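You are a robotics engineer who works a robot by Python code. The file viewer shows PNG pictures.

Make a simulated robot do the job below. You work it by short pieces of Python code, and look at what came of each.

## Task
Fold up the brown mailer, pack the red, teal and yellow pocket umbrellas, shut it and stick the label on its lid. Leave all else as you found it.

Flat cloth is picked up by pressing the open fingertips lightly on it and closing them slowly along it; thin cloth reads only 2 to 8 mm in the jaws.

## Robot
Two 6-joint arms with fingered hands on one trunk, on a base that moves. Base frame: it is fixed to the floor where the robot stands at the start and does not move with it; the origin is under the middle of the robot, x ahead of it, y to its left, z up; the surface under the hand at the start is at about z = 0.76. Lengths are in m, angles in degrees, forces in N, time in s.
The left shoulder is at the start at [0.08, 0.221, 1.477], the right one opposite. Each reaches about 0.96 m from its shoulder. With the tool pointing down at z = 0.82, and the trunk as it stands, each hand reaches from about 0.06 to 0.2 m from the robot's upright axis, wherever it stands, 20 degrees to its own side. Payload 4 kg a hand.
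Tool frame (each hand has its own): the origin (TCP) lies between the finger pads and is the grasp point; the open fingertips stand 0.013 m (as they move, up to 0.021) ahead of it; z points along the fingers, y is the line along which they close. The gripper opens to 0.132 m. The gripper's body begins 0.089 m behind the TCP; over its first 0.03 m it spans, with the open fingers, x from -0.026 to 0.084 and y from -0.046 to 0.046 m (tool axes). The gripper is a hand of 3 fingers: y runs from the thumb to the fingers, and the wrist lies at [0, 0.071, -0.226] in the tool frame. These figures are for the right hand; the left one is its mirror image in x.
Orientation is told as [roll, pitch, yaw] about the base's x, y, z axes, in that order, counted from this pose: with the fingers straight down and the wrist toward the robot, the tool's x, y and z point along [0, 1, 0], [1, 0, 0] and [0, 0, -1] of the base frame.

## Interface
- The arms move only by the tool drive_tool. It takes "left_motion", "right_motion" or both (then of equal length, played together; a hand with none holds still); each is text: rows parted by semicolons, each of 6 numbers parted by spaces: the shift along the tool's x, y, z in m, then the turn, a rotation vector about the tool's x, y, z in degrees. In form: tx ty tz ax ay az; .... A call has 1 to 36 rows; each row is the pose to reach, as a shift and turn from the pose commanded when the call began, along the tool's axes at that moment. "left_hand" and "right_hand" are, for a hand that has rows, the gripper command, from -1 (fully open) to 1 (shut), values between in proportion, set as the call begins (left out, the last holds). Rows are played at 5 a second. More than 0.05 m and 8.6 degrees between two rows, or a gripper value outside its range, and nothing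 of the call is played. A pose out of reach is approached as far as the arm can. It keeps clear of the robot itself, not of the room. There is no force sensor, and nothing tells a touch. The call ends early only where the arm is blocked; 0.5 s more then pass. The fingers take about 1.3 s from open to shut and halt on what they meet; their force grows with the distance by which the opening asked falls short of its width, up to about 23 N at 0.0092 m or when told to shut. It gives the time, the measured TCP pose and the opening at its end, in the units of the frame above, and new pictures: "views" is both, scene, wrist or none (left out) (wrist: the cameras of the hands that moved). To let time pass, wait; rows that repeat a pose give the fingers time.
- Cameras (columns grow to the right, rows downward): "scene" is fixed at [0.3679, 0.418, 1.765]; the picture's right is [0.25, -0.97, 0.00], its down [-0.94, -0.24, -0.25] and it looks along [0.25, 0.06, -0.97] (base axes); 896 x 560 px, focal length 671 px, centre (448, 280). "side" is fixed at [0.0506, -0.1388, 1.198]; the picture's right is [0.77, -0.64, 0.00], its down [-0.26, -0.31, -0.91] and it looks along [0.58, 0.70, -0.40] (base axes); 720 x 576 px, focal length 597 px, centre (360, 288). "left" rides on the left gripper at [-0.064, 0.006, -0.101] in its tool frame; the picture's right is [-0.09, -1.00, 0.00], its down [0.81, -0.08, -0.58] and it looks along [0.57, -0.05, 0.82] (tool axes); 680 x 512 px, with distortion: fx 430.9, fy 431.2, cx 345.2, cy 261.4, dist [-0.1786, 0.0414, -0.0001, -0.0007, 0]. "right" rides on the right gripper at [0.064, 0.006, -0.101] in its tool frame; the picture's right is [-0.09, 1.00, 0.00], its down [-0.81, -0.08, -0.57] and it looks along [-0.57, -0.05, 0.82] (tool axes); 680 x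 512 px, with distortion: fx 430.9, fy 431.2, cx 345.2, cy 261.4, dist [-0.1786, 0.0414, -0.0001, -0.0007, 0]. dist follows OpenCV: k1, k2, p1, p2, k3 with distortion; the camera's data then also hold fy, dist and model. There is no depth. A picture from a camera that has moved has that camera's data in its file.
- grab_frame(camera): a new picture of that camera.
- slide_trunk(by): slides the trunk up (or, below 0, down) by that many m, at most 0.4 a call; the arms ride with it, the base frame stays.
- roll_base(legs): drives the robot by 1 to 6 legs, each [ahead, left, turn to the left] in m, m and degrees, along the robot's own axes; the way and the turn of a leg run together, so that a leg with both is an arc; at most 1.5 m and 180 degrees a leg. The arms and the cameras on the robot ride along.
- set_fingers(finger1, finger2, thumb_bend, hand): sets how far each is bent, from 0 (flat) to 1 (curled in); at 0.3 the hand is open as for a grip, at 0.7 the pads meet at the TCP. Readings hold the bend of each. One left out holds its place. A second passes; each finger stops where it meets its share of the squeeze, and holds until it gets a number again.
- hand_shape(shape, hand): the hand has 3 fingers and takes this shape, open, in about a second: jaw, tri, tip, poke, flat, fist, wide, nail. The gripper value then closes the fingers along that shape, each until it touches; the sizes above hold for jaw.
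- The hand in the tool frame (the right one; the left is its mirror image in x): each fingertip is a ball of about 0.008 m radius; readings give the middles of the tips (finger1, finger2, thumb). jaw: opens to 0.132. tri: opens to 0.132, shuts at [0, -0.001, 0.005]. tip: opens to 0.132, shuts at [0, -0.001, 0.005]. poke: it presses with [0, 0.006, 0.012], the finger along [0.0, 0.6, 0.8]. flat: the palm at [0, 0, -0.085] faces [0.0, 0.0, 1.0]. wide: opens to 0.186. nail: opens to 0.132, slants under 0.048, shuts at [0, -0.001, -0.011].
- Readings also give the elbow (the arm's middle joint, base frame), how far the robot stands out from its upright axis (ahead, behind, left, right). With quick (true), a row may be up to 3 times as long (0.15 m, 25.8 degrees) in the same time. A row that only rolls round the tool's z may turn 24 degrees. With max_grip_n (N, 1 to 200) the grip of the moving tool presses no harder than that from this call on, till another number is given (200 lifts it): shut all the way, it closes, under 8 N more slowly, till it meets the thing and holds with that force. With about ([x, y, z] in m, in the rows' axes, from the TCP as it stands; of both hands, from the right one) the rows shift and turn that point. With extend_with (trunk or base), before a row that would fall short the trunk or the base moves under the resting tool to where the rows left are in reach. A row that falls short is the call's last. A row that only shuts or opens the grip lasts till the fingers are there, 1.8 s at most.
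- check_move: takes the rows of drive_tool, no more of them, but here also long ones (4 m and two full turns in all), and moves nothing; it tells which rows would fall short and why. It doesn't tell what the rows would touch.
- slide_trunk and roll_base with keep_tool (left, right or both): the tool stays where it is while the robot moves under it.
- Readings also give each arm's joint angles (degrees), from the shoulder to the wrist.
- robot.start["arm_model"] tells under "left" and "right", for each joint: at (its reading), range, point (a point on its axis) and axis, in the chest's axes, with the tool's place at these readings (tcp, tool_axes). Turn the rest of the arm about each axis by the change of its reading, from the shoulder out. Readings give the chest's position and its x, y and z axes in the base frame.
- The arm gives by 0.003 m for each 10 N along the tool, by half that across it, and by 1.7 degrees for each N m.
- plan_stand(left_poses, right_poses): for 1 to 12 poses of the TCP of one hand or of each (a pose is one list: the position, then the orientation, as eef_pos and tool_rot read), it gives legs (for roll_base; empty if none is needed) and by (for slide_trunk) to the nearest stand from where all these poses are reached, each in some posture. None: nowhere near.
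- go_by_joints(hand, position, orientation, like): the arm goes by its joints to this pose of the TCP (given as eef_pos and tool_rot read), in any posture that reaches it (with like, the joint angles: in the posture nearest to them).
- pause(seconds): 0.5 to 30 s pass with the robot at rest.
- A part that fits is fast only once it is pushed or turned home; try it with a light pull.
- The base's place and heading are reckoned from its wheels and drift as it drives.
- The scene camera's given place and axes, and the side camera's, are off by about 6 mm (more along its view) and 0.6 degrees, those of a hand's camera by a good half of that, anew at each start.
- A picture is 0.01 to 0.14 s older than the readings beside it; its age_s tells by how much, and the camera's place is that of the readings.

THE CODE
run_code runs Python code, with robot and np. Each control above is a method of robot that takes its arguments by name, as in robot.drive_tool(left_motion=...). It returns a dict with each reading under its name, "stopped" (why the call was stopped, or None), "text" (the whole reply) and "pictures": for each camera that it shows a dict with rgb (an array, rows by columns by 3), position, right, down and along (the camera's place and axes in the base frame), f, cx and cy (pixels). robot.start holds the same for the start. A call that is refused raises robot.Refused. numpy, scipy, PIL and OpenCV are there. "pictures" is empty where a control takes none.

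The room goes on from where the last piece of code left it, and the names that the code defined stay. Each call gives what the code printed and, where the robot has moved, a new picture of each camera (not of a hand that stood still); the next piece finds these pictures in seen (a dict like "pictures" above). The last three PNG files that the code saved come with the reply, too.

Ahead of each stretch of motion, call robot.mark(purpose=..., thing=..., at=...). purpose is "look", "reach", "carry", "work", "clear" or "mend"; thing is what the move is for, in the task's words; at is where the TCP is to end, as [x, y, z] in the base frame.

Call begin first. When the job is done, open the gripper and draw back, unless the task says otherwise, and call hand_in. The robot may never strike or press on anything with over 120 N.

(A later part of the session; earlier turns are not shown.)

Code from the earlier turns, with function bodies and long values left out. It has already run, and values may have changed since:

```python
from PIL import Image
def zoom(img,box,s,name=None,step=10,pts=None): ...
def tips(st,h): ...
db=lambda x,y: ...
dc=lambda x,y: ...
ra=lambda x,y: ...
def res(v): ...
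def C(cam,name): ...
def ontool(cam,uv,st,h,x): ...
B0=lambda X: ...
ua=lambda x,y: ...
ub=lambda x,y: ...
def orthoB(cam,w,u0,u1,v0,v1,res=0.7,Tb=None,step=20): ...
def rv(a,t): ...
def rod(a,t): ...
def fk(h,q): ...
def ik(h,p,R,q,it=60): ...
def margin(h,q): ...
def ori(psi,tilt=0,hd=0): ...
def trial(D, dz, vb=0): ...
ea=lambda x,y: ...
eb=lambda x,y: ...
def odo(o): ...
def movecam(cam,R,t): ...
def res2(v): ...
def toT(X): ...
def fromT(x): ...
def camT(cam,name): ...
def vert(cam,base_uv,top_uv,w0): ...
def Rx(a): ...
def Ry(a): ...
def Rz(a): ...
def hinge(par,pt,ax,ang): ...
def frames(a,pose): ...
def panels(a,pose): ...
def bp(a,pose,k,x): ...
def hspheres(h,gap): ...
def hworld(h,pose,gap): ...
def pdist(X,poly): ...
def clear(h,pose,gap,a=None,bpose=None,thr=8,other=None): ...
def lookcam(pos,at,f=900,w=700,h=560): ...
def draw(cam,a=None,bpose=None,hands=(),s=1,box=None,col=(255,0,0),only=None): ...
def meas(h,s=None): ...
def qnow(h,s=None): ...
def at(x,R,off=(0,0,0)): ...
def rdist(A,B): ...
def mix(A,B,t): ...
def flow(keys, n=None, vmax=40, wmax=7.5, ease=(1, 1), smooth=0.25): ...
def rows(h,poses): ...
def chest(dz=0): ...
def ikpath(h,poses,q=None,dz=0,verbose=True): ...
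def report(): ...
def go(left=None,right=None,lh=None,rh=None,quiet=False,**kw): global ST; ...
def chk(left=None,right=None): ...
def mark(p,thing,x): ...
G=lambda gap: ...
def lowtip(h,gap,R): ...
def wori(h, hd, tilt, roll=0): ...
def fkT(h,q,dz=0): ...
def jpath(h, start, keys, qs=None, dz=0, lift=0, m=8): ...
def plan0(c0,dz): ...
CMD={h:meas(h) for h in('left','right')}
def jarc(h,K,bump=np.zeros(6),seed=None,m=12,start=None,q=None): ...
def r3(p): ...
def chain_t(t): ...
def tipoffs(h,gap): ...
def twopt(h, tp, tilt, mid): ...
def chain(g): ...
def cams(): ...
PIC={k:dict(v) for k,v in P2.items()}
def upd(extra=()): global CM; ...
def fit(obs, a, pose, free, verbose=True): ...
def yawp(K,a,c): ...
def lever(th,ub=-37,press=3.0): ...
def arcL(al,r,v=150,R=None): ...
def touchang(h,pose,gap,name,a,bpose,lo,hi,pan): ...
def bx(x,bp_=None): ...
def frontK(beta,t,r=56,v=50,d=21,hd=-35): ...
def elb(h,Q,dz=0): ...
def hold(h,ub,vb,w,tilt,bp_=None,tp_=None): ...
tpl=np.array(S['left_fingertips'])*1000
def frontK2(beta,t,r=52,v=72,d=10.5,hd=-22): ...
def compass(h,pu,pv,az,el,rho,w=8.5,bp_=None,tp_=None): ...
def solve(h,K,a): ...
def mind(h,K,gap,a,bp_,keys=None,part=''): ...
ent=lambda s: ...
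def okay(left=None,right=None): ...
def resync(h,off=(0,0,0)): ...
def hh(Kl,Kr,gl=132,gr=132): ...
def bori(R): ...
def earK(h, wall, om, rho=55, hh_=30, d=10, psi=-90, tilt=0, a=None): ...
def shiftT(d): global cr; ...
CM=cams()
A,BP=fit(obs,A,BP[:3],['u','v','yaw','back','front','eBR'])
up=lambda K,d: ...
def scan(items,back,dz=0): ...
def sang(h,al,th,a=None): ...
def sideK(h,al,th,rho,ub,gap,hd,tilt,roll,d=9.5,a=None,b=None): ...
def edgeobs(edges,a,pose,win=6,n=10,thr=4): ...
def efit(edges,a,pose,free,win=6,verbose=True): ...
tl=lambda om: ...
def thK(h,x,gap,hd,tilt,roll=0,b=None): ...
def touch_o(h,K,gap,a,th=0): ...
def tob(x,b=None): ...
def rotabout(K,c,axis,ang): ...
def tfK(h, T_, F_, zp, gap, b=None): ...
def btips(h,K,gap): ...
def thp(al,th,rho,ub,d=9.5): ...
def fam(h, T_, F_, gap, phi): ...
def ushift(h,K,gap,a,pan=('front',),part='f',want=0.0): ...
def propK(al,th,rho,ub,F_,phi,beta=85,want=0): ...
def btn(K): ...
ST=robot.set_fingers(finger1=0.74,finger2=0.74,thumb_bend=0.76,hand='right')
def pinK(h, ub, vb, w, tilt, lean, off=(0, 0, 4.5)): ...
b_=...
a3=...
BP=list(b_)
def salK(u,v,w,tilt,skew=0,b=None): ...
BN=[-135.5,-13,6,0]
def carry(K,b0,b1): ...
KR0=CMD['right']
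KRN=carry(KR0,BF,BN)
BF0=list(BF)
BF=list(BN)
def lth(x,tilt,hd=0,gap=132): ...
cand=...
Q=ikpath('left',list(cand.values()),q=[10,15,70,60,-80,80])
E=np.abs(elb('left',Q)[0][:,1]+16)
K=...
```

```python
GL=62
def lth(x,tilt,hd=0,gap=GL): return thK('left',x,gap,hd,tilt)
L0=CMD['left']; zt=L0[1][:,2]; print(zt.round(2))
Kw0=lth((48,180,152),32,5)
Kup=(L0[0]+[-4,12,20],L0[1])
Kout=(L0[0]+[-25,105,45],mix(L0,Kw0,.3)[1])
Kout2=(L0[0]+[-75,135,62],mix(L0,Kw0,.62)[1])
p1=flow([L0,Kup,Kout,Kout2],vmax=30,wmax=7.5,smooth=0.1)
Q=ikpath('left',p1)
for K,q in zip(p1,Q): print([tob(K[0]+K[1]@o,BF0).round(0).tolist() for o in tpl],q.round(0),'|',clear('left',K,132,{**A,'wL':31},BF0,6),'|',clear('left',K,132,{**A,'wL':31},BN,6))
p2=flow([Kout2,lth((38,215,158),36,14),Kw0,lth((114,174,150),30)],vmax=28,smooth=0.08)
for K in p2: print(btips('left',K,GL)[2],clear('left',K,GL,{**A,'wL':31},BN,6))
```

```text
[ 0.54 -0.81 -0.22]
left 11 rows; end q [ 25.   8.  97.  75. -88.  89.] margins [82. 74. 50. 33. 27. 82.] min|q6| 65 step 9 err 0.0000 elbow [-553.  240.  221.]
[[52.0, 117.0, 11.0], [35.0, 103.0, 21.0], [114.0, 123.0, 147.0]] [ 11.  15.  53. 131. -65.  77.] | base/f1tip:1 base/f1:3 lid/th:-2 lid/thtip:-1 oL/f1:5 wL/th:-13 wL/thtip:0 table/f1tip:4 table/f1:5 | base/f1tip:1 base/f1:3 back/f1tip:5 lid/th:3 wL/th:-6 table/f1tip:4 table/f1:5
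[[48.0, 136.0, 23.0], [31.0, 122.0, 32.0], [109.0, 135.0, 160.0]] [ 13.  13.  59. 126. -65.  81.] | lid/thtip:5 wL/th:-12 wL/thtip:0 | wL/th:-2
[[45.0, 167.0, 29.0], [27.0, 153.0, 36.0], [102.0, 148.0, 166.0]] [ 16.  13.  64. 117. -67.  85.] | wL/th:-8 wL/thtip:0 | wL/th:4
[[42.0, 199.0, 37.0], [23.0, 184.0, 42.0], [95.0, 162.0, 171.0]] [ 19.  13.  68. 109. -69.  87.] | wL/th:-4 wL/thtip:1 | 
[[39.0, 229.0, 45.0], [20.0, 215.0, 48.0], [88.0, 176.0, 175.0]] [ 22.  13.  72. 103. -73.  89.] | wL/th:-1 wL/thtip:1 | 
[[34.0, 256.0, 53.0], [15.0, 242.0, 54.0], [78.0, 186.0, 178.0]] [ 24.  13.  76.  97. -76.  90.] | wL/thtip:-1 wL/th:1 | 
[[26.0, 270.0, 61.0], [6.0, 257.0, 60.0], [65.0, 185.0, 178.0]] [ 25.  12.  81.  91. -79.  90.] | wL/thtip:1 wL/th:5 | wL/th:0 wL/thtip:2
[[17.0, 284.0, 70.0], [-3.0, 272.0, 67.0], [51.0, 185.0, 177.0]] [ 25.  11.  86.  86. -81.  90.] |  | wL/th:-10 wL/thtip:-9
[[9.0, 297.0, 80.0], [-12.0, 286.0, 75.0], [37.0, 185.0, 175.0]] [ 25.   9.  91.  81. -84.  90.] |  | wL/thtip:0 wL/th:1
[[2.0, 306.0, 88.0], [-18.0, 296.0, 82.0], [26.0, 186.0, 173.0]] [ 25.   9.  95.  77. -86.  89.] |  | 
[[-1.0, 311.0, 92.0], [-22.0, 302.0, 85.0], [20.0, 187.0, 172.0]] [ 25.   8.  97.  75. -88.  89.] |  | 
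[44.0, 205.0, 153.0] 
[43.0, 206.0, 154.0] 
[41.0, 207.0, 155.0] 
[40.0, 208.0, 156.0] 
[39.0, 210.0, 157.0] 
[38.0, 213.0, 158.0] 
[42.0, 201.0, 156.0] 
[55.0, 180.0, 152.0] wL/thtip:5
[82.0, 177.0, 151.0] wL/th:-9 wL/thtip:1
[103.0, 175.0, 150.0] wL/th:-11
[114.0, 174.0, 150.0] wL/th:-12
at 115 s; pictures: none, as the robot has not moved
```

```python
Rw=Kw0[1]
def lk(xT,f,gap,b): return at(bx(xT,b),mix(L0,Kw0,f)[1],tipoffs('left',gap)[2])
K1=lk((112,134,163),0.03,132,BF0); K2=lk((100,182,170),0.3,132,BF0)
p1=flow([L0,K1,K2],vmax=30,wmax=7.5,smooth=0.1)
for K in p1: print([tob(K[0]+K[1]@o,BF0).round(0).tolist() for o in tpl],'|',clear('left',K,132,{**A,'wL':31},BF0,4))
K3=lk((70,218,158),0.55,GL,BF0); K4=lk((44,206,154),0.85,GL,BN)
Kw1=lth((114,174,150),30); Kb=lth((115,184,100),28); Ke=lth((110,184,40),27)
p2=flow([K2,K3,K4,lth((56,178,152),31),Kw1],vmax=26,smooth=0.08)
for i,K in enumerate(p2): print(btips('left',K,GL)[2],'|',clear('left',K,GL,{**A,'wL':31},BF0,6) if i<5 else '','|',clear('left',K,GL,{**A,'wL':31},BN,6))
p3=flow([Kw1,Kb,Ke],vmax=28,smooth=0.08)
for K in p3: print(btips('left',K,GL)[2],clear('left',K,GL,{**A,'wL':12},BN,6))
Q=ikpath('left',p1+p2+p3); print(np.abs(elb('left',Q)[0][:,1]+16).round(0))
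```

```text
[[53.0, 119.0, 10.0], [36.0, 105.0, 19.0], [115.0, 122.0, 145.0]] | base/f1tip:0 base/f1:1 lid/th:-1 lid/thtip:0 oL/f1:3 wL/th:-12 wL/thtip:1 table/f1tip:2 table/f1:4
[[52.0, 133.0, 24.0], [35.0, 119.0, 33.0], [113.0, 132.0, 160.0]] | lid/thtip:3 wL/th:-11 wL/thtip:2
[[52.0, 161.0, 30.0], [35.0, 147.0, 37.0], [110.0, 145.0, 167.0]] | wL/th:-5
[[53.0, 188.0, 34.0], [35.0, 174.0, 39.0], [107.0, 156.0, 169.0]] | wL/th:2
[[54.0, 216.0, 38.0], [35.0, 201.0, 41.0], [104.0, 168.0, 170.0]] | 
[[55.0, 236.0, 42.0], [36.0, 221.0, 44.0], [102.0, 176.0, 170.0]] | 
[[55.0, 247.0, 44.0], [36.0, 233.0, 46.0], [101.0, 181.0, 170.0]] | 
[115.0, 180.0, 143.0] |  | 
[112.0, 185.0, 147.0] |  | 
[107.0, 192.0, 153.0] |  | 
[102.0, 199.0, 157.0] |  | 
[90.0, 201.0, 158.0] |  | 
[75.0, 202.0, 157.0] |  | 
[60.0, 204.0, 156.0] |  | 
[46.0, 205.0, 154.0] |  | 
[50.0, 193.0, 153.0] |  | 
[59.0, 178.0, 152.0] |  | wL/thtip:1 wL/th:3
[85.0, 176.0, 151.0] |  | wL/th:-10 wL/thtip:2
[103.0, 175.0, 150.0] |  | wL/th:-10
[114.0, 174.0, 150.0] |  | wL/th:-12
[114.0, 176.0, 139.0] wL/th:-11
[115.0, 180.0, 121.0] wL/th:-10
[115.0, 184.0, 95.0] wL/th:-10
[112.0, 184.0, 70.0] eBL/th:5 wL/th:-12
[111.0, 184.0, 51.0] eBL/th:-6 wL/th:-1
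[110.0, 184.0, 40.0] eBL/th:-11 wL/th:5
left 26 rows; end q [ 10.  16.  82.  43. -78.  75.] margins [83. 74. 38. 34. 23. 83.] min|q6| 64 step 9 err 0.0000 elbow [-500.  225.  235.]
[243. 245. 251. 258. 264. 269. 271. 272. 272. 273. 274. 269. 263. 257.
 250. 242. 235. 237. 239. 240. 241. 241. 242. 242. 241. 241.]
at 115 s; pictures: none, as the robot has not moved
```

```python
mark('clear','floor and lid of the mailer',p1[-1][0])
if okay(left=p1): go(left=p1,right=[KR0]*len(p1),rh=1)
```

```text
left tcp [-50.9 192.6 117.6] off [ 3.7 -1.1  7.7] rot off 1.4 gap 131.6 q [ 22.  16.  72.  98. -74.  90.] tips [[-68.2, 224.8, 51.9], [-86.9, 211.1, 54.0], [-20.5, 160.0, 177.6]]
right tcp [-146.2 -147.9   24.8] off [ 1.   0.3 -1.2] rot off 0.3 gap 9.3 q [ -4.  10.  90.  37. -87.  92.] tips [[-133.2, -152.9, 24.0], [-156.4, -153.0, 18.0], [-146.1, -132.0, 21.4]]
t 117.2 stopped None chest z 1.3464
at 117 s; pictures: scene, right, left, side
```

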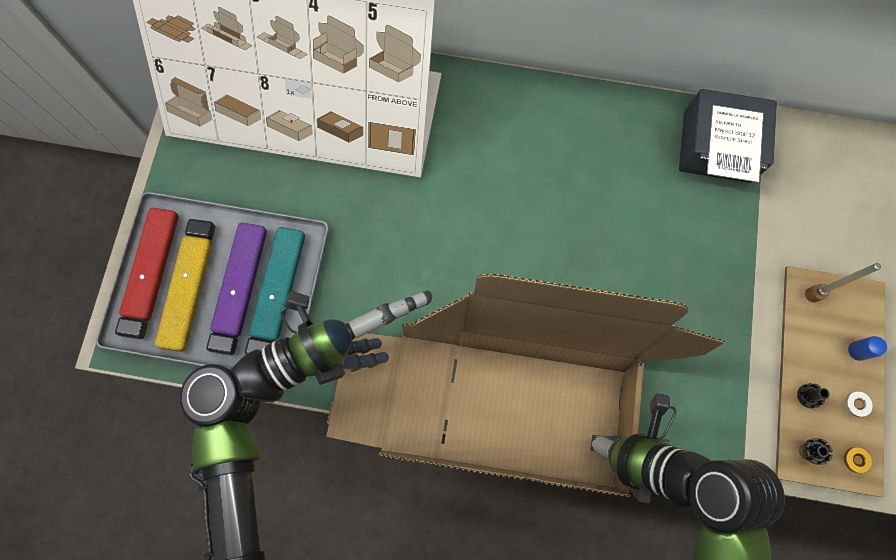

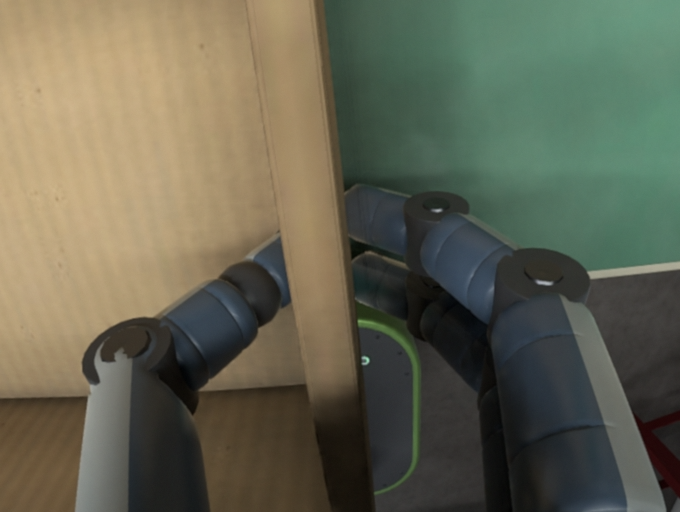

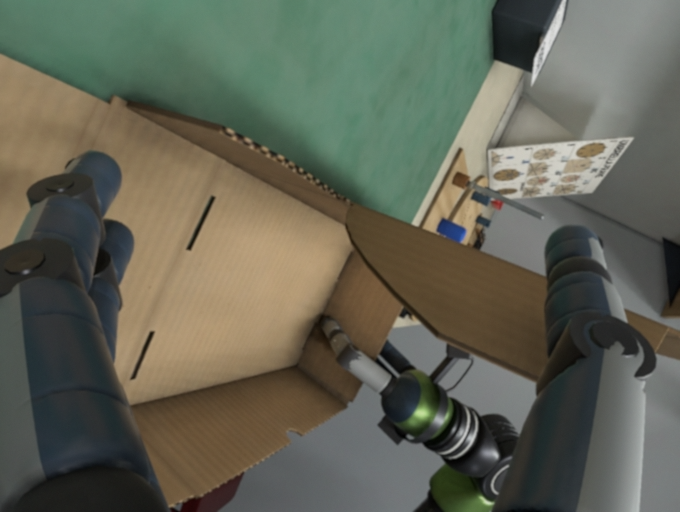

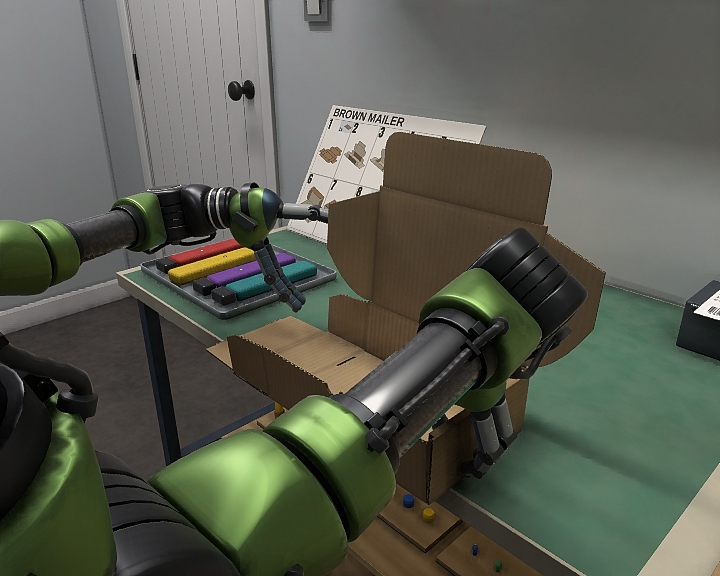

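```python
upd(); resync('left')
EB=[('scene','iL',(79,293),(-79,293)),('scene','iL',(79,293),(80,275)),('scene','iL',(-79,293),(-82.5,215)),('scene','base',(85,-60),(85,100)),('scene','oR',(70,-211),(0,-211))]
a_,b_=efit(EB,A,[-128,-15,0.5],['u','v','yaw'],win=6); BP=list(b_)
a3,_=fit([('scene','wL',(298.5,189.7),(416,326)),('side','wL',(298.5,189.7),(328,201)),('side','wL',(236,189.7),(327,248)),('scene','wR',(298.5,-189.7),(722,343))],A,BP,['wL','lid'])
A.update(wL=a3['wL'],lid=a3['lid'])
Image.fromarray(draw(CM['scene'],A,BP,s=2.5,box=(310,250,750,560))).save('a.png')
Image.fromarray(np.hstack([draw(CM['left'],A,BP),draw(CM['right'],A,BP)])).save('b.png')
```

```text
{'u': -130.7, 'v': -16.3, 'yaw': 0.3} n 44 rms 0.91
{'wL': np.float64(34.5), 'lid': np.float64(3.3)} res [1.7 2.5 0.4 4.9]
at 117 s; pictures: a.png, b.png
```

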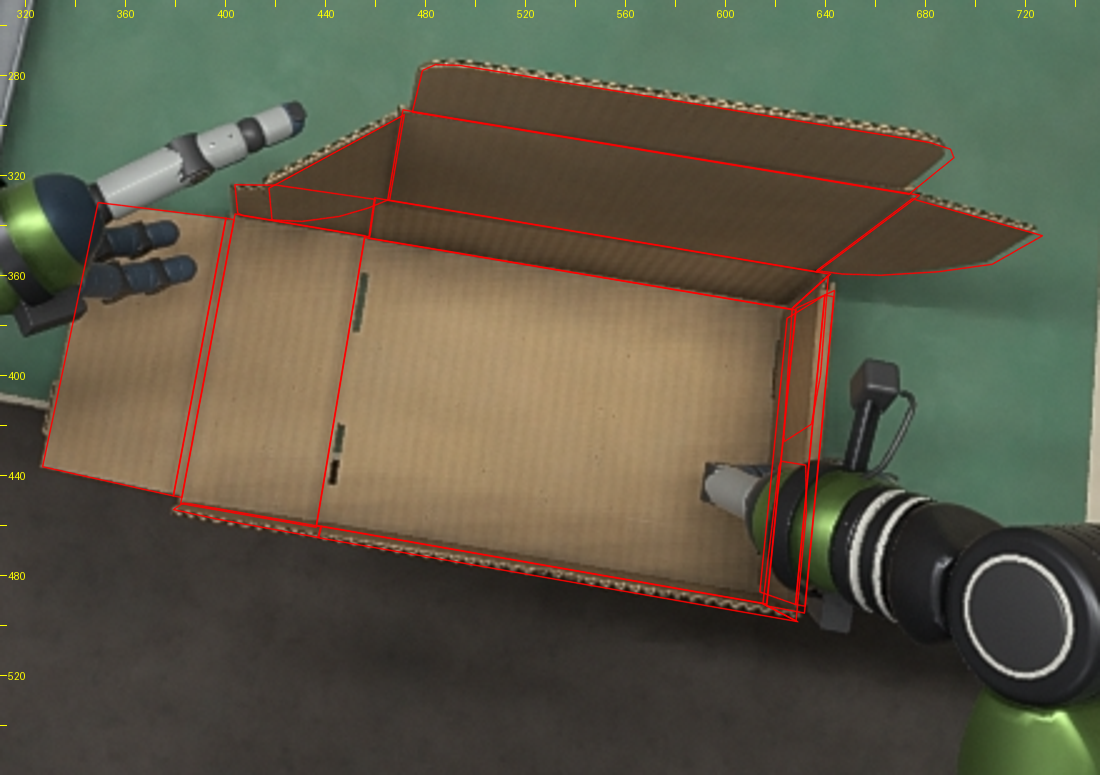

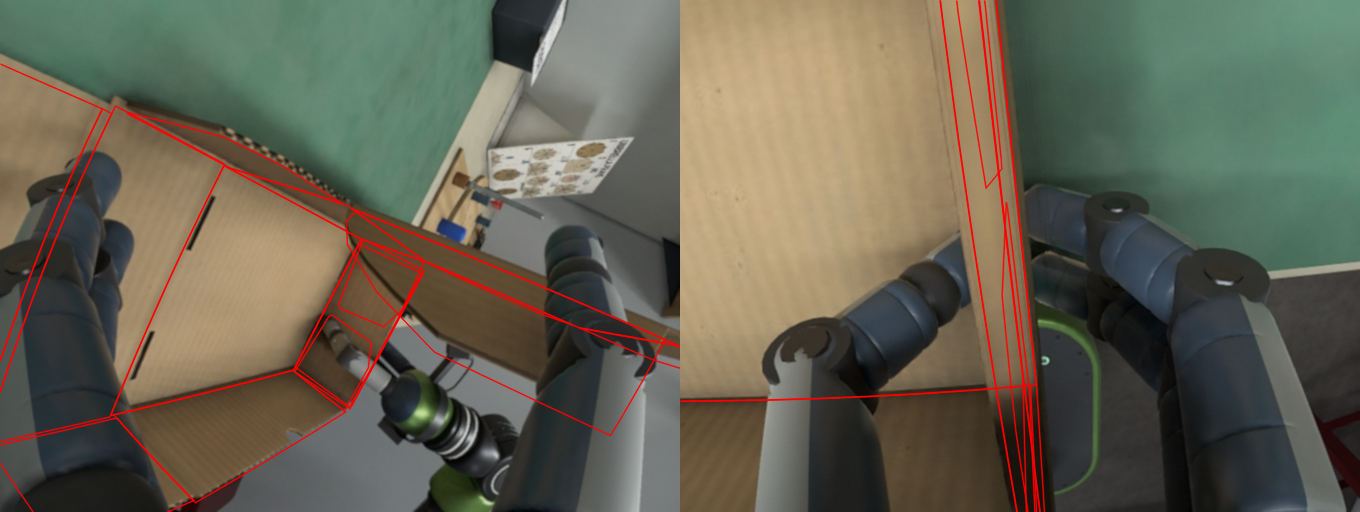

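```python
BF0=[-128.5,-19.5,0.3,0]; BN=[-135.5,-14.5,6,0]; BF=list(BN)
KRN=carry(CMD['right'],BF0,BN); KRP=(KRN[0]+[0,0,-4],KRN[1])
L1=CMD['left']
K3=lk((70,218,160),0.55,GL,BF0); K4=lk((38,207,154),0.85,GL,BN)
Kw1=lth((112,174,150),30); Kb=lth((115,184,100),28); Ke=lth((111,184,42),27)
p2=flow([L1,K3,K4,lth((48,180,152),31),Kw1],vmax=26,smooth=0.08)
p3=flow([Kw1,Kb,Ke],vmax=28,smooth=0.08)
pr=flow([CMD['right'],KRN],n=5)+[mix(KRN,KRP,.5),KRP]
for i,K in enumerate(p2): print(btips('left',K,GL)[2],'|',clear('left',K,GL,A,BN,6))
if okay(left=p2+p3,right=pr):
    mark('work','left wing of the lid and back-left ear',p3[-1][0]); go(left=p2+p3,right=pr,lh=G(GL))
```

```text
[118.0, 180.0, 150.0] | 
[113.0, 185.0, 153.0] | 
[107.0, 193.0, 156.0] | 
[101.0, 201.0, 159.0] | 
[90.0, 204.0, 159.0] | 
[75.0, 204.0, 158.0] | 
[61.0, 205.0, 157.0] | 
[47.0, 206.0, 155.0] | 
[40.0, 202.0, 154.0] | 
[45.0, 188.0, 153.0] | 
[60.0, 179.0, 152.0] | wL/th:-7 wL/thtip:-7
[84.0, 177.0, 151.0] | wL/th:-11
[102.0, 175.0, 150.0] | wL/th:-12
[112.0, 174.0, 150.0] | wL/th:-8
time: 122.0
left_eef_pos: [0.5294, 0.5429, 0.8436]
left_tool_rot: [-30.3, 5.5, 100.8]
left_finger_gap: 0.0611
left_shape: jaw
left_bend: [0.52, 0.52, 0.53]
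left_fingertips: [[-0.0125, 0.0384, 0.0053], [0.012, 0.0375, 0.0055], [0.0011, -0.0391, 0.0046]]
left_joint angles: [11.8, 15.3, 0.0, 87.4, 48.1, -78.6, 76.5]
left_elbow: [0.069, 0.5201, 0.9931]
right_eef_pos: [0.4589, 0.1714, 0.7861]
right_tool_rot: [12.6, -2.0, -80.6]
right_finger_gap: 0.0095
right_shape: jaw
right_bend: [0.71, 0.72, 0.64]
right_fingertips: [[0.0126, 0.0049, 0.0037], [-0.0119, 0.0048, 0.0056], [-0.0005, -0.016, 0.0029]]
r
left tcp [-41.1 220.8  81.8] off [ 9.2  1.8 36.2] rot off 6.5 gap 61.1 q [ 12.  15.  87.  48. -79.  76.] tips [[-32.2, 260.5, 79.9], [-52.9, 256.0, 67.5], [-35.2, 181.9, 81.1]]
right tcp [-138.4 -144.6   24.3] off [ 3.  -0.2  2.3] rot off 0.7 gap 9.5 q [ -4.  12.  88.  38. -90.  86.] tips [[-124.9, -148.3, 23.6], [-148.3, -150.6, 16.4], [-139.7, -128.8, 20.8]]
t 122.0 stopped stopped in row 20 (left hand): the arm was blocked; the commanded pose is now the measured one chest z 1.3463
at 122 s; pictures: scene, right, left, side
```

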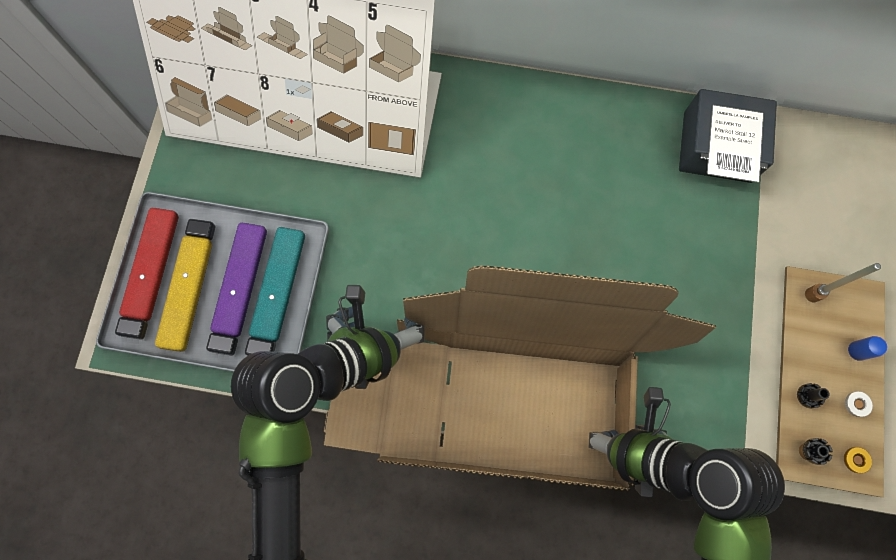

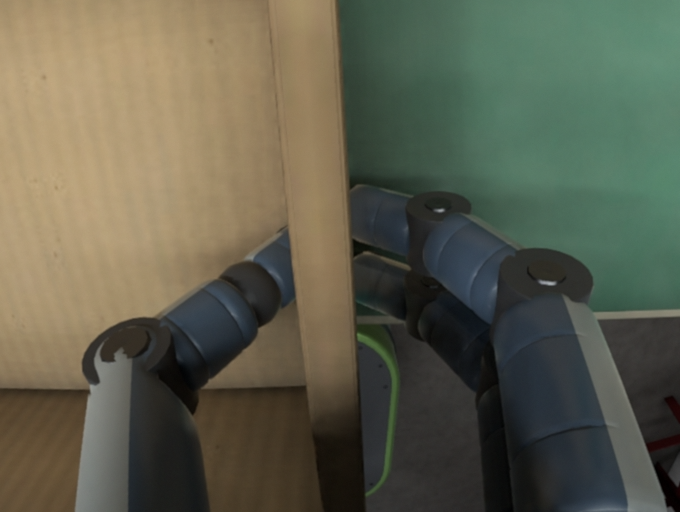

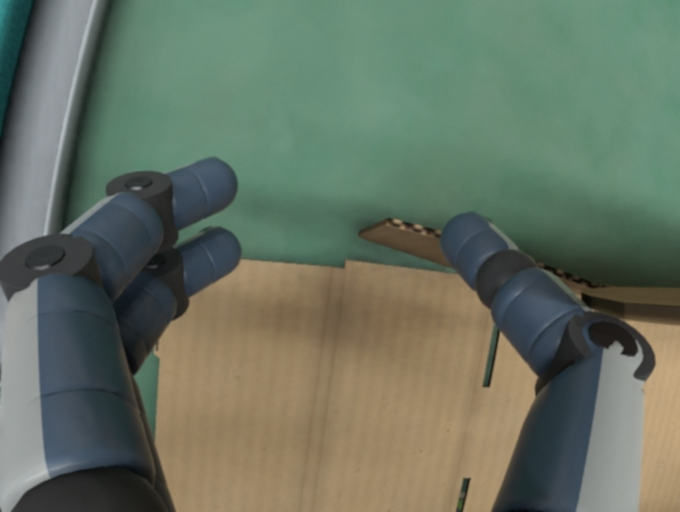

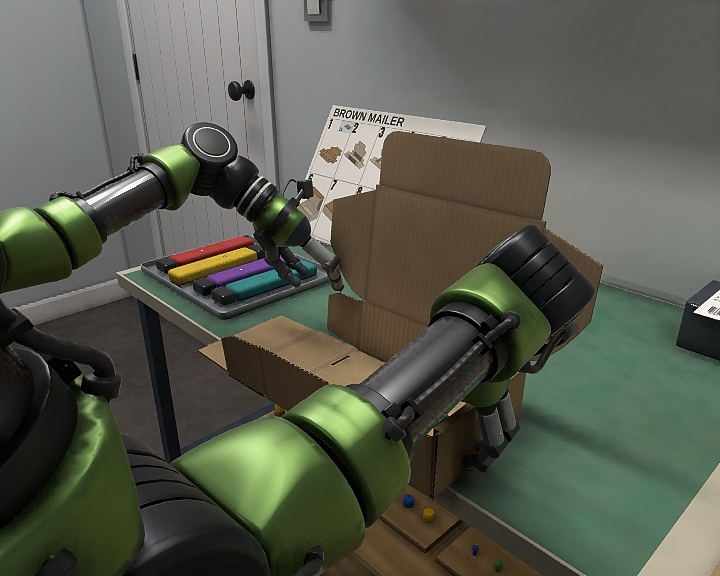

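```python
upd(); print(ST['text'][-500:]); resync('left'); resync('right')
a_,b_=efit([('scene','iL',(-10,293),(-79,293)),('scene','iL',(-79,293),(-82.5,215)),('scene','base',(85,-60),(85,100)),('scene','oR',(70,-211),(0,-211))],A,[-134,-12,3.5],['u','v','yaw'],win=7); BP=list(b_)
a3,b3=fit([('left','oL',(86,210),(346,261)),('left','iL',(82.5,215),(343,267)),('left','base',(62,125),(497,325)),('left','base',(28,125),(487,387)),('left','base',(-28,125),(466,478))],A,BP,['u','v','yaw'])
a4,_=fit([('left','eBL',(145,208),(360,234)),('left','eBL',(157,183.5),(390,219))],A,b3,['eBL','back'])
a5,_=fit([('scene','wL',(298.5,189.7),(404,299)),('side','wL',(298.5,189.7),(332,196)),('side','wL',(236,189.7),(331,246)),('scene','wR',(298.5,-189.7),(715,326)),('side','lid',(328,120),(381,186))],A,BP,['wL','lid'])
A.update(wL=a5['wL'],lid=a5['lid'],eBL=a4['eBL'])
print([tob(x,b3).round(1) for x in toT(tips(ST,'left'))])
Image.fromarray(draw(CM['scene'],A,BP,s=2.5,box=(310,250,750,560))).save('a.png')
Image.fromarray(np.hstack([draw(CM['left'],A,b3),draw(CM['right'],A,BP)])).save('b.png')
Image.fromarray(draw(CM['side'],A,BP,s=4,box=(260,180,440,380))).save('c.png')
```

```text
13, 0.0586, 0.9862]
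left joints allow a turn about the tool's z of: [270.0, -80.0]
right joints allow a turn about the tool's z of: [80.0, -50.0]
trunk travel left (down, up): [-0.6, 0.24]
robot x, y, heading: [-0.1295, 0.2605, 3.1]
stands out: [0.696, 0.29, 0.383, 0.297]
chest position: [-0.1268, 0.2594, 1.3463]
chest axes: [[0.9985, 0.0551, -0.0019], [-0.0551, 0.9985, -0.0002], [0.0019, 0.0003, 1.0]]
stopped in row 20 (left hand): the arm was blocked; the commanded pose is now the measured one
{'u': -129.1, 'v': -10.7, 'yaw': 2.9} n 40 rms 0.94
{'u': np.float64(-122.9), 'v': np.float64(-11.2), 'yaw': np.float64(3.2)} res [3.1 5.2 2.1 0.2 1.4]
{'eBL': np.float64(1.6), 'back': np.float64(70.9)} res [27.3 76.5]
{'wL': np.float64(12.5), 'lid': np.float64(-1.3)} res [1.2 2.6 4.8 3.2 1.9]
[array([105.6, 266.3,  79.9]), array([ 84.7, 262.9,  67.5]), array([ 98.2, 188. ,  81.1])]
at 122 s; pictures: a.png, b.png, c.png
```

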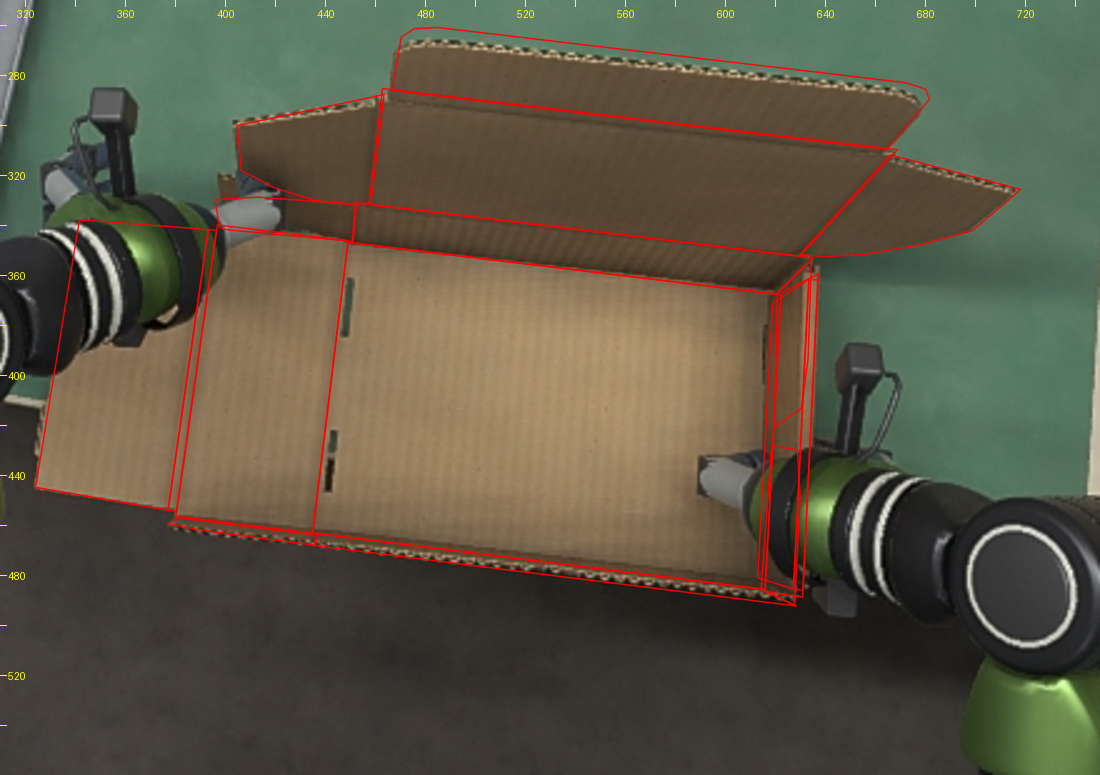

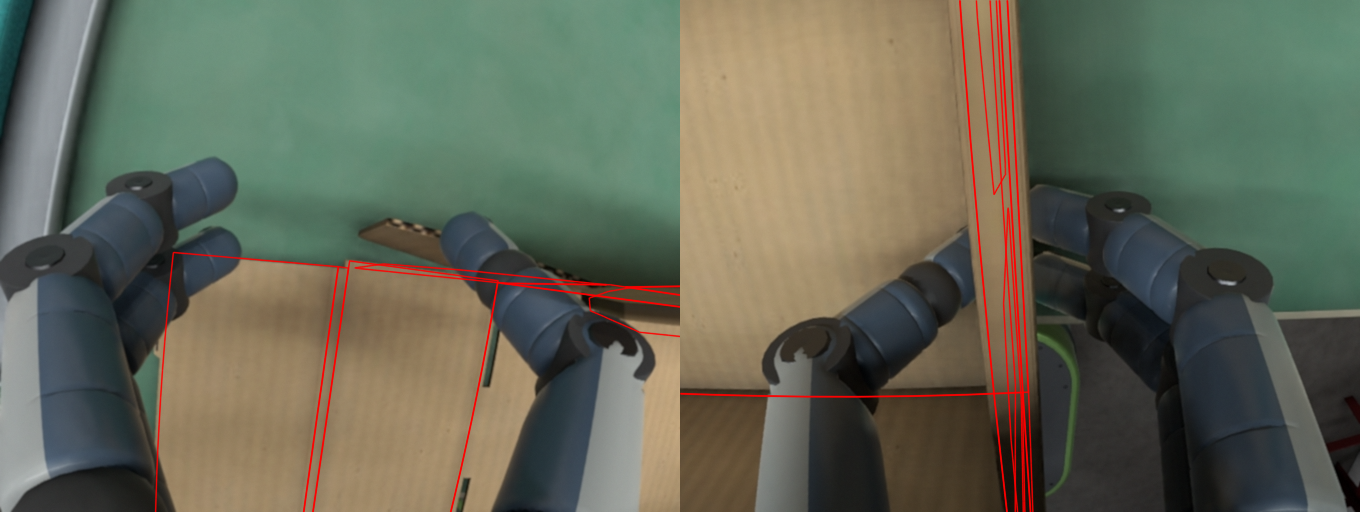

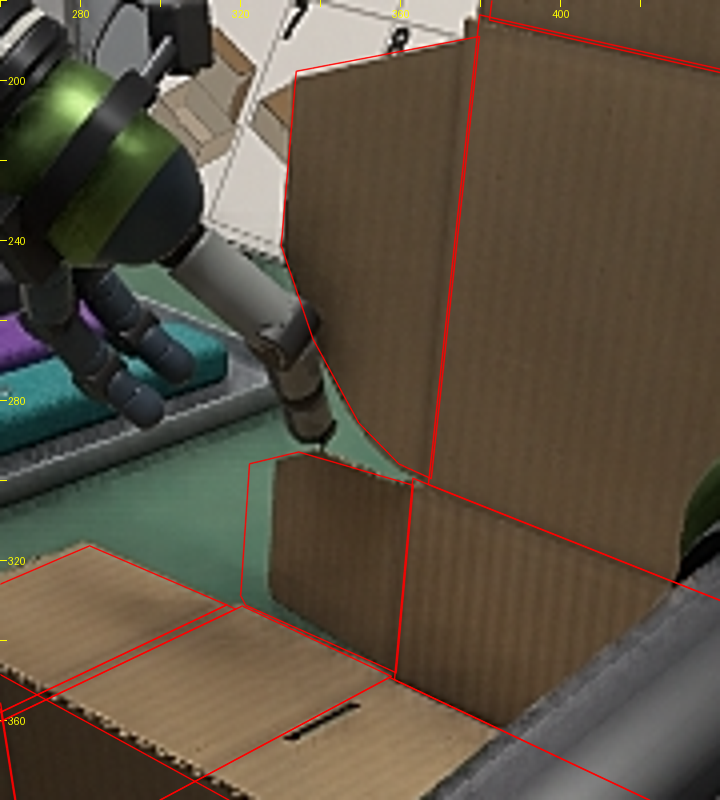

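```python
CMD['right']=KRP
BF=[-125.0,-11.5,3.0,0]; A.update(eBL=-11,back=82.7,lid=0,wL=12)
def earG(h,wall,om,rho=55,hh_=32,d=10,tilt=20,gap=62,hd=0,a=None):
    s=1 if h=='left' else -1; k='e'+wall+('L' if s>0 else 'R'); a={**(a or A),k:om}
    x=bp(a,BF,k,[(85+hh_)*(1 if wall=='B' else -1),s*(127.5+rho),-d])
    return at(x,Rz(BF[2])@wori(h,-s*hd,tilt,0),tipoffs(h,gap)[2])
print(btips('left',CMD['left'],GL))
ks=[CMD['left'],lth((110,213,82),29),lth((128,218,58),27),lth((128,200,42),26)]
oms=(-12,10,30,50,70,90,110)
arc=[earG('left','B',om,np.interp(om,[-12,40],[62,55]),34,10,np.interp(om,[0,90,174],[25,26,36])) for om in oms]
pa=flow(ks+arc,vmax=18,smooth=0.05)
for K in pa: print(btips('left',K,GL)[2],clear('left',K,GL,A,BF,7,other=(KRP,10)))
Q=ikpath('left',pa); print(np.abs(elb('left',Q)[0][:,1]+16).round(0))
```

```text
[[106.0, 268.0, 80.0], [86.0, 265.0, 68.0], [100.0, 188.0, 82.0]]
[103.0, 195.0, 82.0] eBL/thtip:6 wL/th:-3
[107.0, 206.0, 82.0] wL/th:0
[116.0, 215.0, 74.0] 
[126.0, 217.0, 61.0] 
[128.0, 208.0, 49.0] eBL/th:2
[123.0, 196.0, 39.0] eBL/th:-8 wL/body:4
[111.0, 187.0, 32.0] eBL/th:-10 eBL/thtip:1 wL/body:7
[95.0, 187.0, 33.0] eBL/thtip:-4 eBL/th:-2
[79.0, 184.0, 35.0] 
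[64.0, 177.0, 37.0] 
[51.0, 167.0, 39.0] 
[41.0, 153.0, 40.0] 
[35.0, 138.0, 41.0] 
[35.0, 125.0, 41.0] 
[35.0, 118.0, 41.0] 
left 15 rows; end q [  2.   7.  94.  41. -75.  80.] margins [ 93.  73.  53. 117.  32.  92.] min|q6| 75 step 5 err 0.0001 elbow [-554.  204.  217.]
[247. 251. 255. 258. 255. 251. 246. 244. 241. 237. 233. 229. 225. 222.
 220.]
at 122 s; pictures: none, as the robot has not moved
```

```python
ks=[CMD['left'],lth((110,213,82),29),lth((133,221,60),27),lth((135,204,46),26)]
pa=flow(ks+arc,vmax=18,smooth=0.05)
mark('work','back-left ear of the mailer',pa[-1][0])
if okay(left=pa): go(left=pa)
```

```text
left tcp [-102.8  147.3   36.6] off [-2.3 -0.1 -7.7] rot off 1.8 gap 61.2 q [  1.   6.  94.  39. -75.  80.] tips [[-91.3, 186.3, 38.9], [-112.8, 184.6, 27.3], [-98.5, 107.6, 31.5]]
right tcp [-137.5 -142.5   25.6] off [3.8 2.  3.6] rot off 0.7 gap 8.4 q [ -4.  12.  88.  38. -90.  86.] tips [[-124.1, -147.0, 24.7], [-147.6, -149.5, 18.8], [-138.6, -127.4, 22.2]]
t 125.7 stopped None chest z 1.3472
at 126 s; pictures: scene, left, side
```

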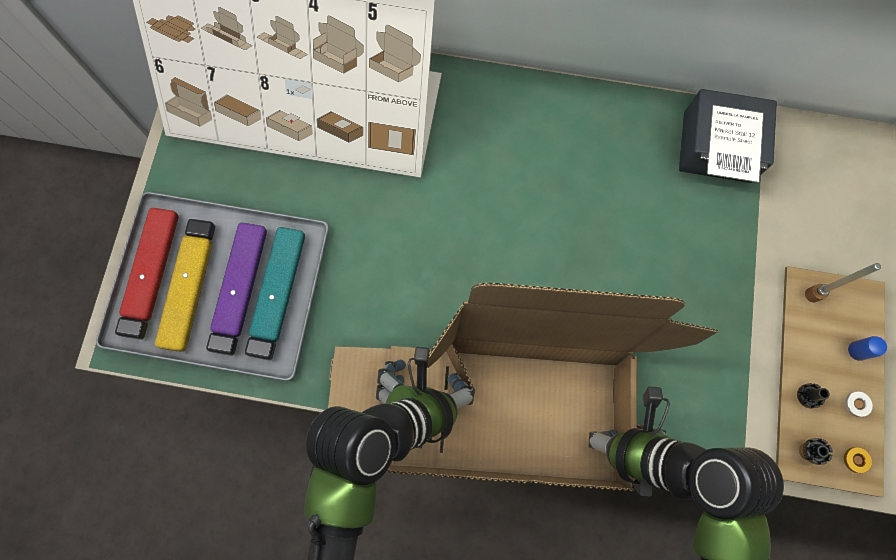

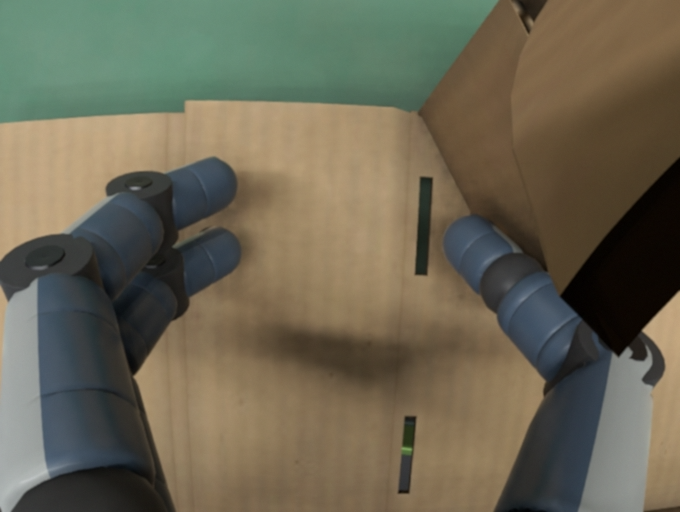

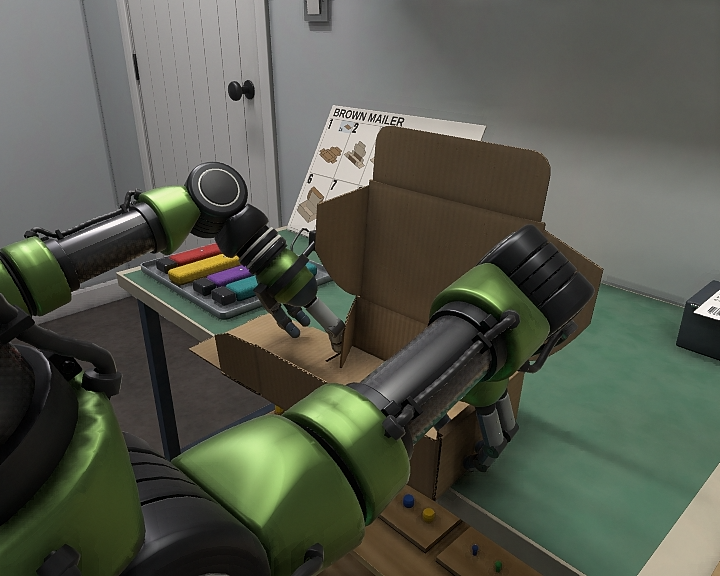

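```python
upd()
a_,b_=efit([('scene','iL',(79,293),(10,293)),('scene','iL',(79,293),(81.5,240)),('scene','base',(85,-60),(85,80)),('scene','oR',(70,-211),(0,-211))],A,[-133,-10,5],['u','v','yaw'],win=8); BP=list(b_)
a3,b3=fit([('left','oL',(86,210),(186,101)),('left','iL',(82.5,215),(186,112)),('left','base',(62,125),(426,177)),('left','base',(28,125),(421,274)),('left','base',(-28,125),(410,417)),('left','base',(-62,125),(404,493))],A,BP,['u','v','yaw'])
a5,_=fit([('scene','wL',(298.5,189.7),(431,356)),('side','wL',(298.5,189.7),(318,205)),('side','wL',(236,189.7),(316,254)),('scene','wR',(298.5,-189.7),(717,331)),('side','lid',(328,120),(371,181))],A,BP,['wL','lid'])
a6,_=fit([('side','eBL',(88,206),(342,368)),('scene','eBL',(145,208),(471,387))],{**A,'eBL':110},BP,['eBL'])
A.update(wL=a5['wL'],lid=a5['lid'],eBL=a6['eBL'])
Image.fromarray(draw(CM['scene'],A,BP,[('left',meas('left'),62)],s=5,box=(340,280,520,460))).save('a.png')
Image.fromarray(draw(CM['side'],A,BP,[('left',meas('left'),62)],s=4.5,box=(200,170,400,390))).save('b.png')
zoom(CM['side']['rgb'],(250,190,380,380),5,'c.png')
```

```text
{'u': -132.0, 'v': -12.5, 'yaw': 5.1} n 32 rms 0.98
{'u': np.float64(-129.4), 'v': np.float64(-10.4), 'yaw': np.float64(5.1)} res [16.4  6.7  6.4  4.7 10.2 14.6]
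{'wL': np.float64(63.8), 'lid': np.float64(1.9)} res [2.3 4.6 2.6 3.1 4.7]
{'eBL': np.float64(117.9)} res [4.9 5.3]
at 126 s; pictures: a.png, b.png, c.png
```

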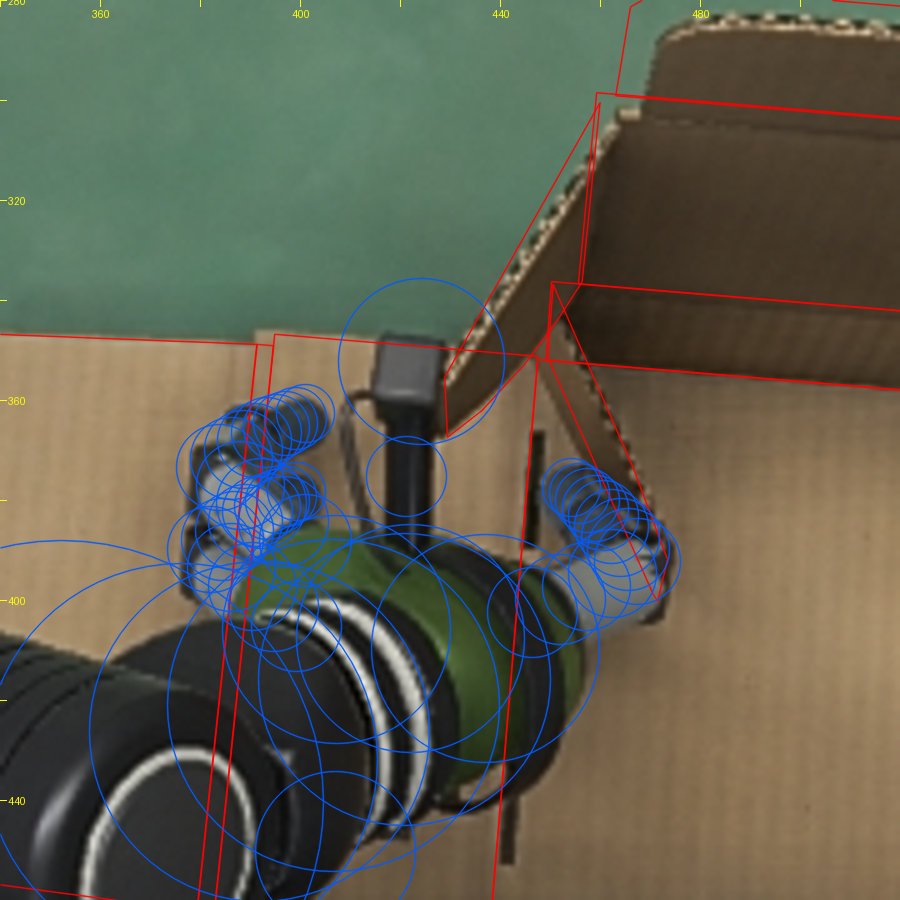

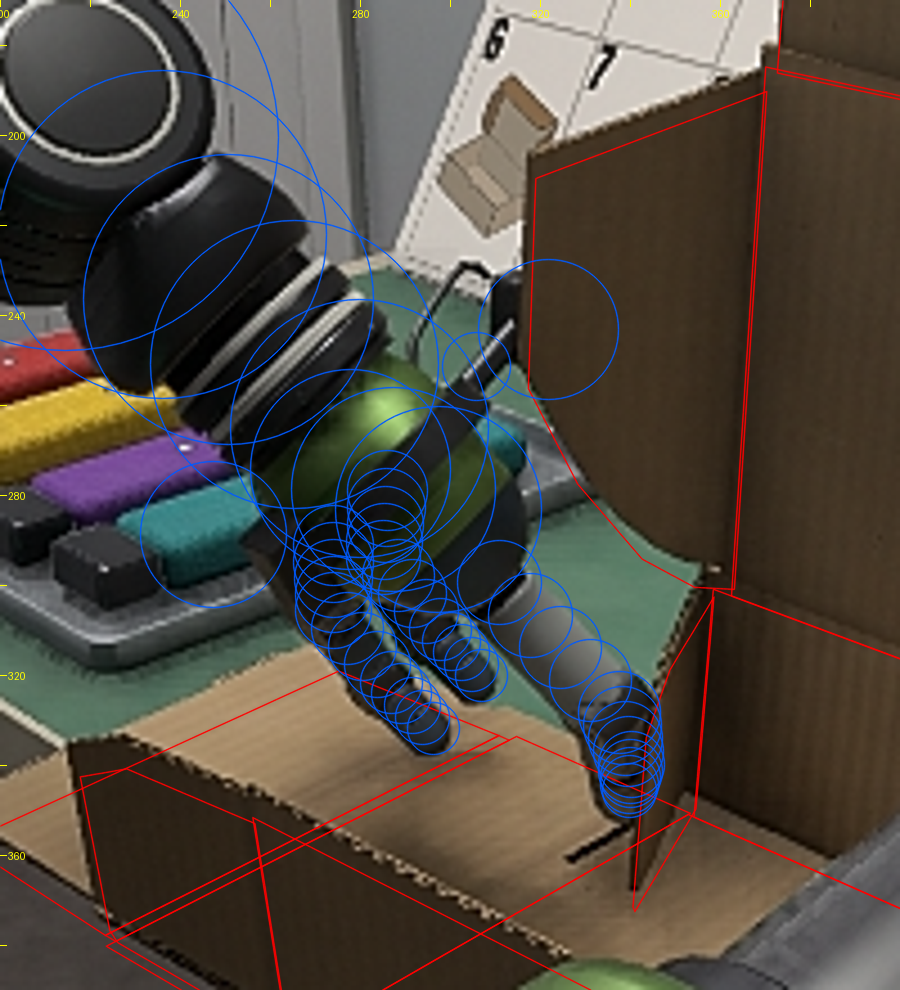

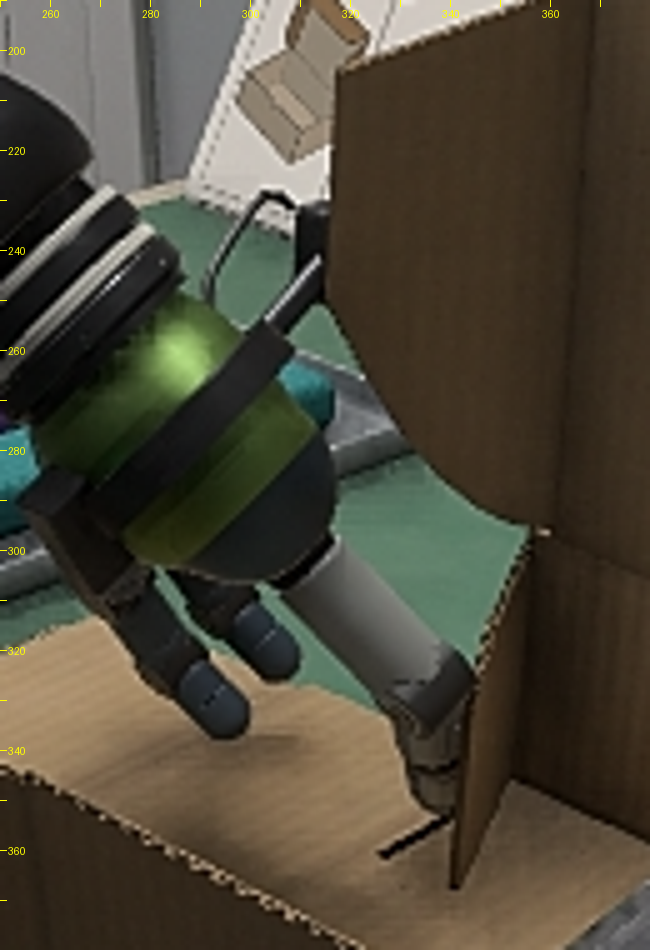

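```python
resync('left'); BF=[-129.4,-10.8,5.0,0]
print(btips('left',CMD['left'],GL))
seq=[(112,42),(122,53),(140,56),(158,56),(172,56)]
arc=[earG('left','B',om,56,36,10,t) for om,t in seq]
for K,(om,t) in zip(arc,seq): print(om,btips('left',K,GL),clear('left',K,GL,{**A,'eBL':om,'wL':64 if om<125 else 35},BF,10,other=(KRP,10)))
pa=flow([CMD['left']]+arc,vmax=16,smooth=0.05)
Q=ikpath('left',pa); print(np.abs(elb('left',Q)[0][:,1]+16).round(0),okay(left=pa))
```

```text
[[55.0, 194.0, 39.0], [33.0, 195.0, 28.0], [41.0, 116.0, 32.0]]
112 [[44.0, 194.0, 50.0], [26.0, 194.0, 34.0], [34.0, 116.0, 43.0]] eBL/th:-5 eBL/thtip:0 wL/cam:9
122 [[45.0, 185.0, 52.0], [31.0, 185.0, 32.0], [37.0, 106.0, 42.0]] eFL/box:3 eBL/th:0 eBL/thtip:0
140 [[54.0, 170.0, 51.0], [40.0, 170.0, 31.0], [46.0, 91.0, 41.0]] front/box:-3 eFL/box:-9 eBL/thtip:0 eBL/th:1
158 [[67.0, 158.0, 49.0], [53.0, 158.0, 29.0], [60.0, 79.0, 40.0]] front/box:-15 eFL/box:-15 eBL/thtip:0 eBL/th:3
172 [[79.0, 152.0, 48.0], [66.0, 152.0, 28.0], [72.0, 73.0, 38.0]] front/box:-4 back/thtip:8 eFL/box:-4 eBL/thtip:0 eBL/th:3
left 9 rows; end q [ -6.  -1.  90.  51. -41.  55.] margins [101.  60.  48. 113.  43.  94.] min|q6| 41 step 7 err 0.0001 elbow [-603.  200.  211.]
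[220. 220. 220. 220. 220. 219. 218. 217. 216.] True
at 126 s; pictures: scene, side
```

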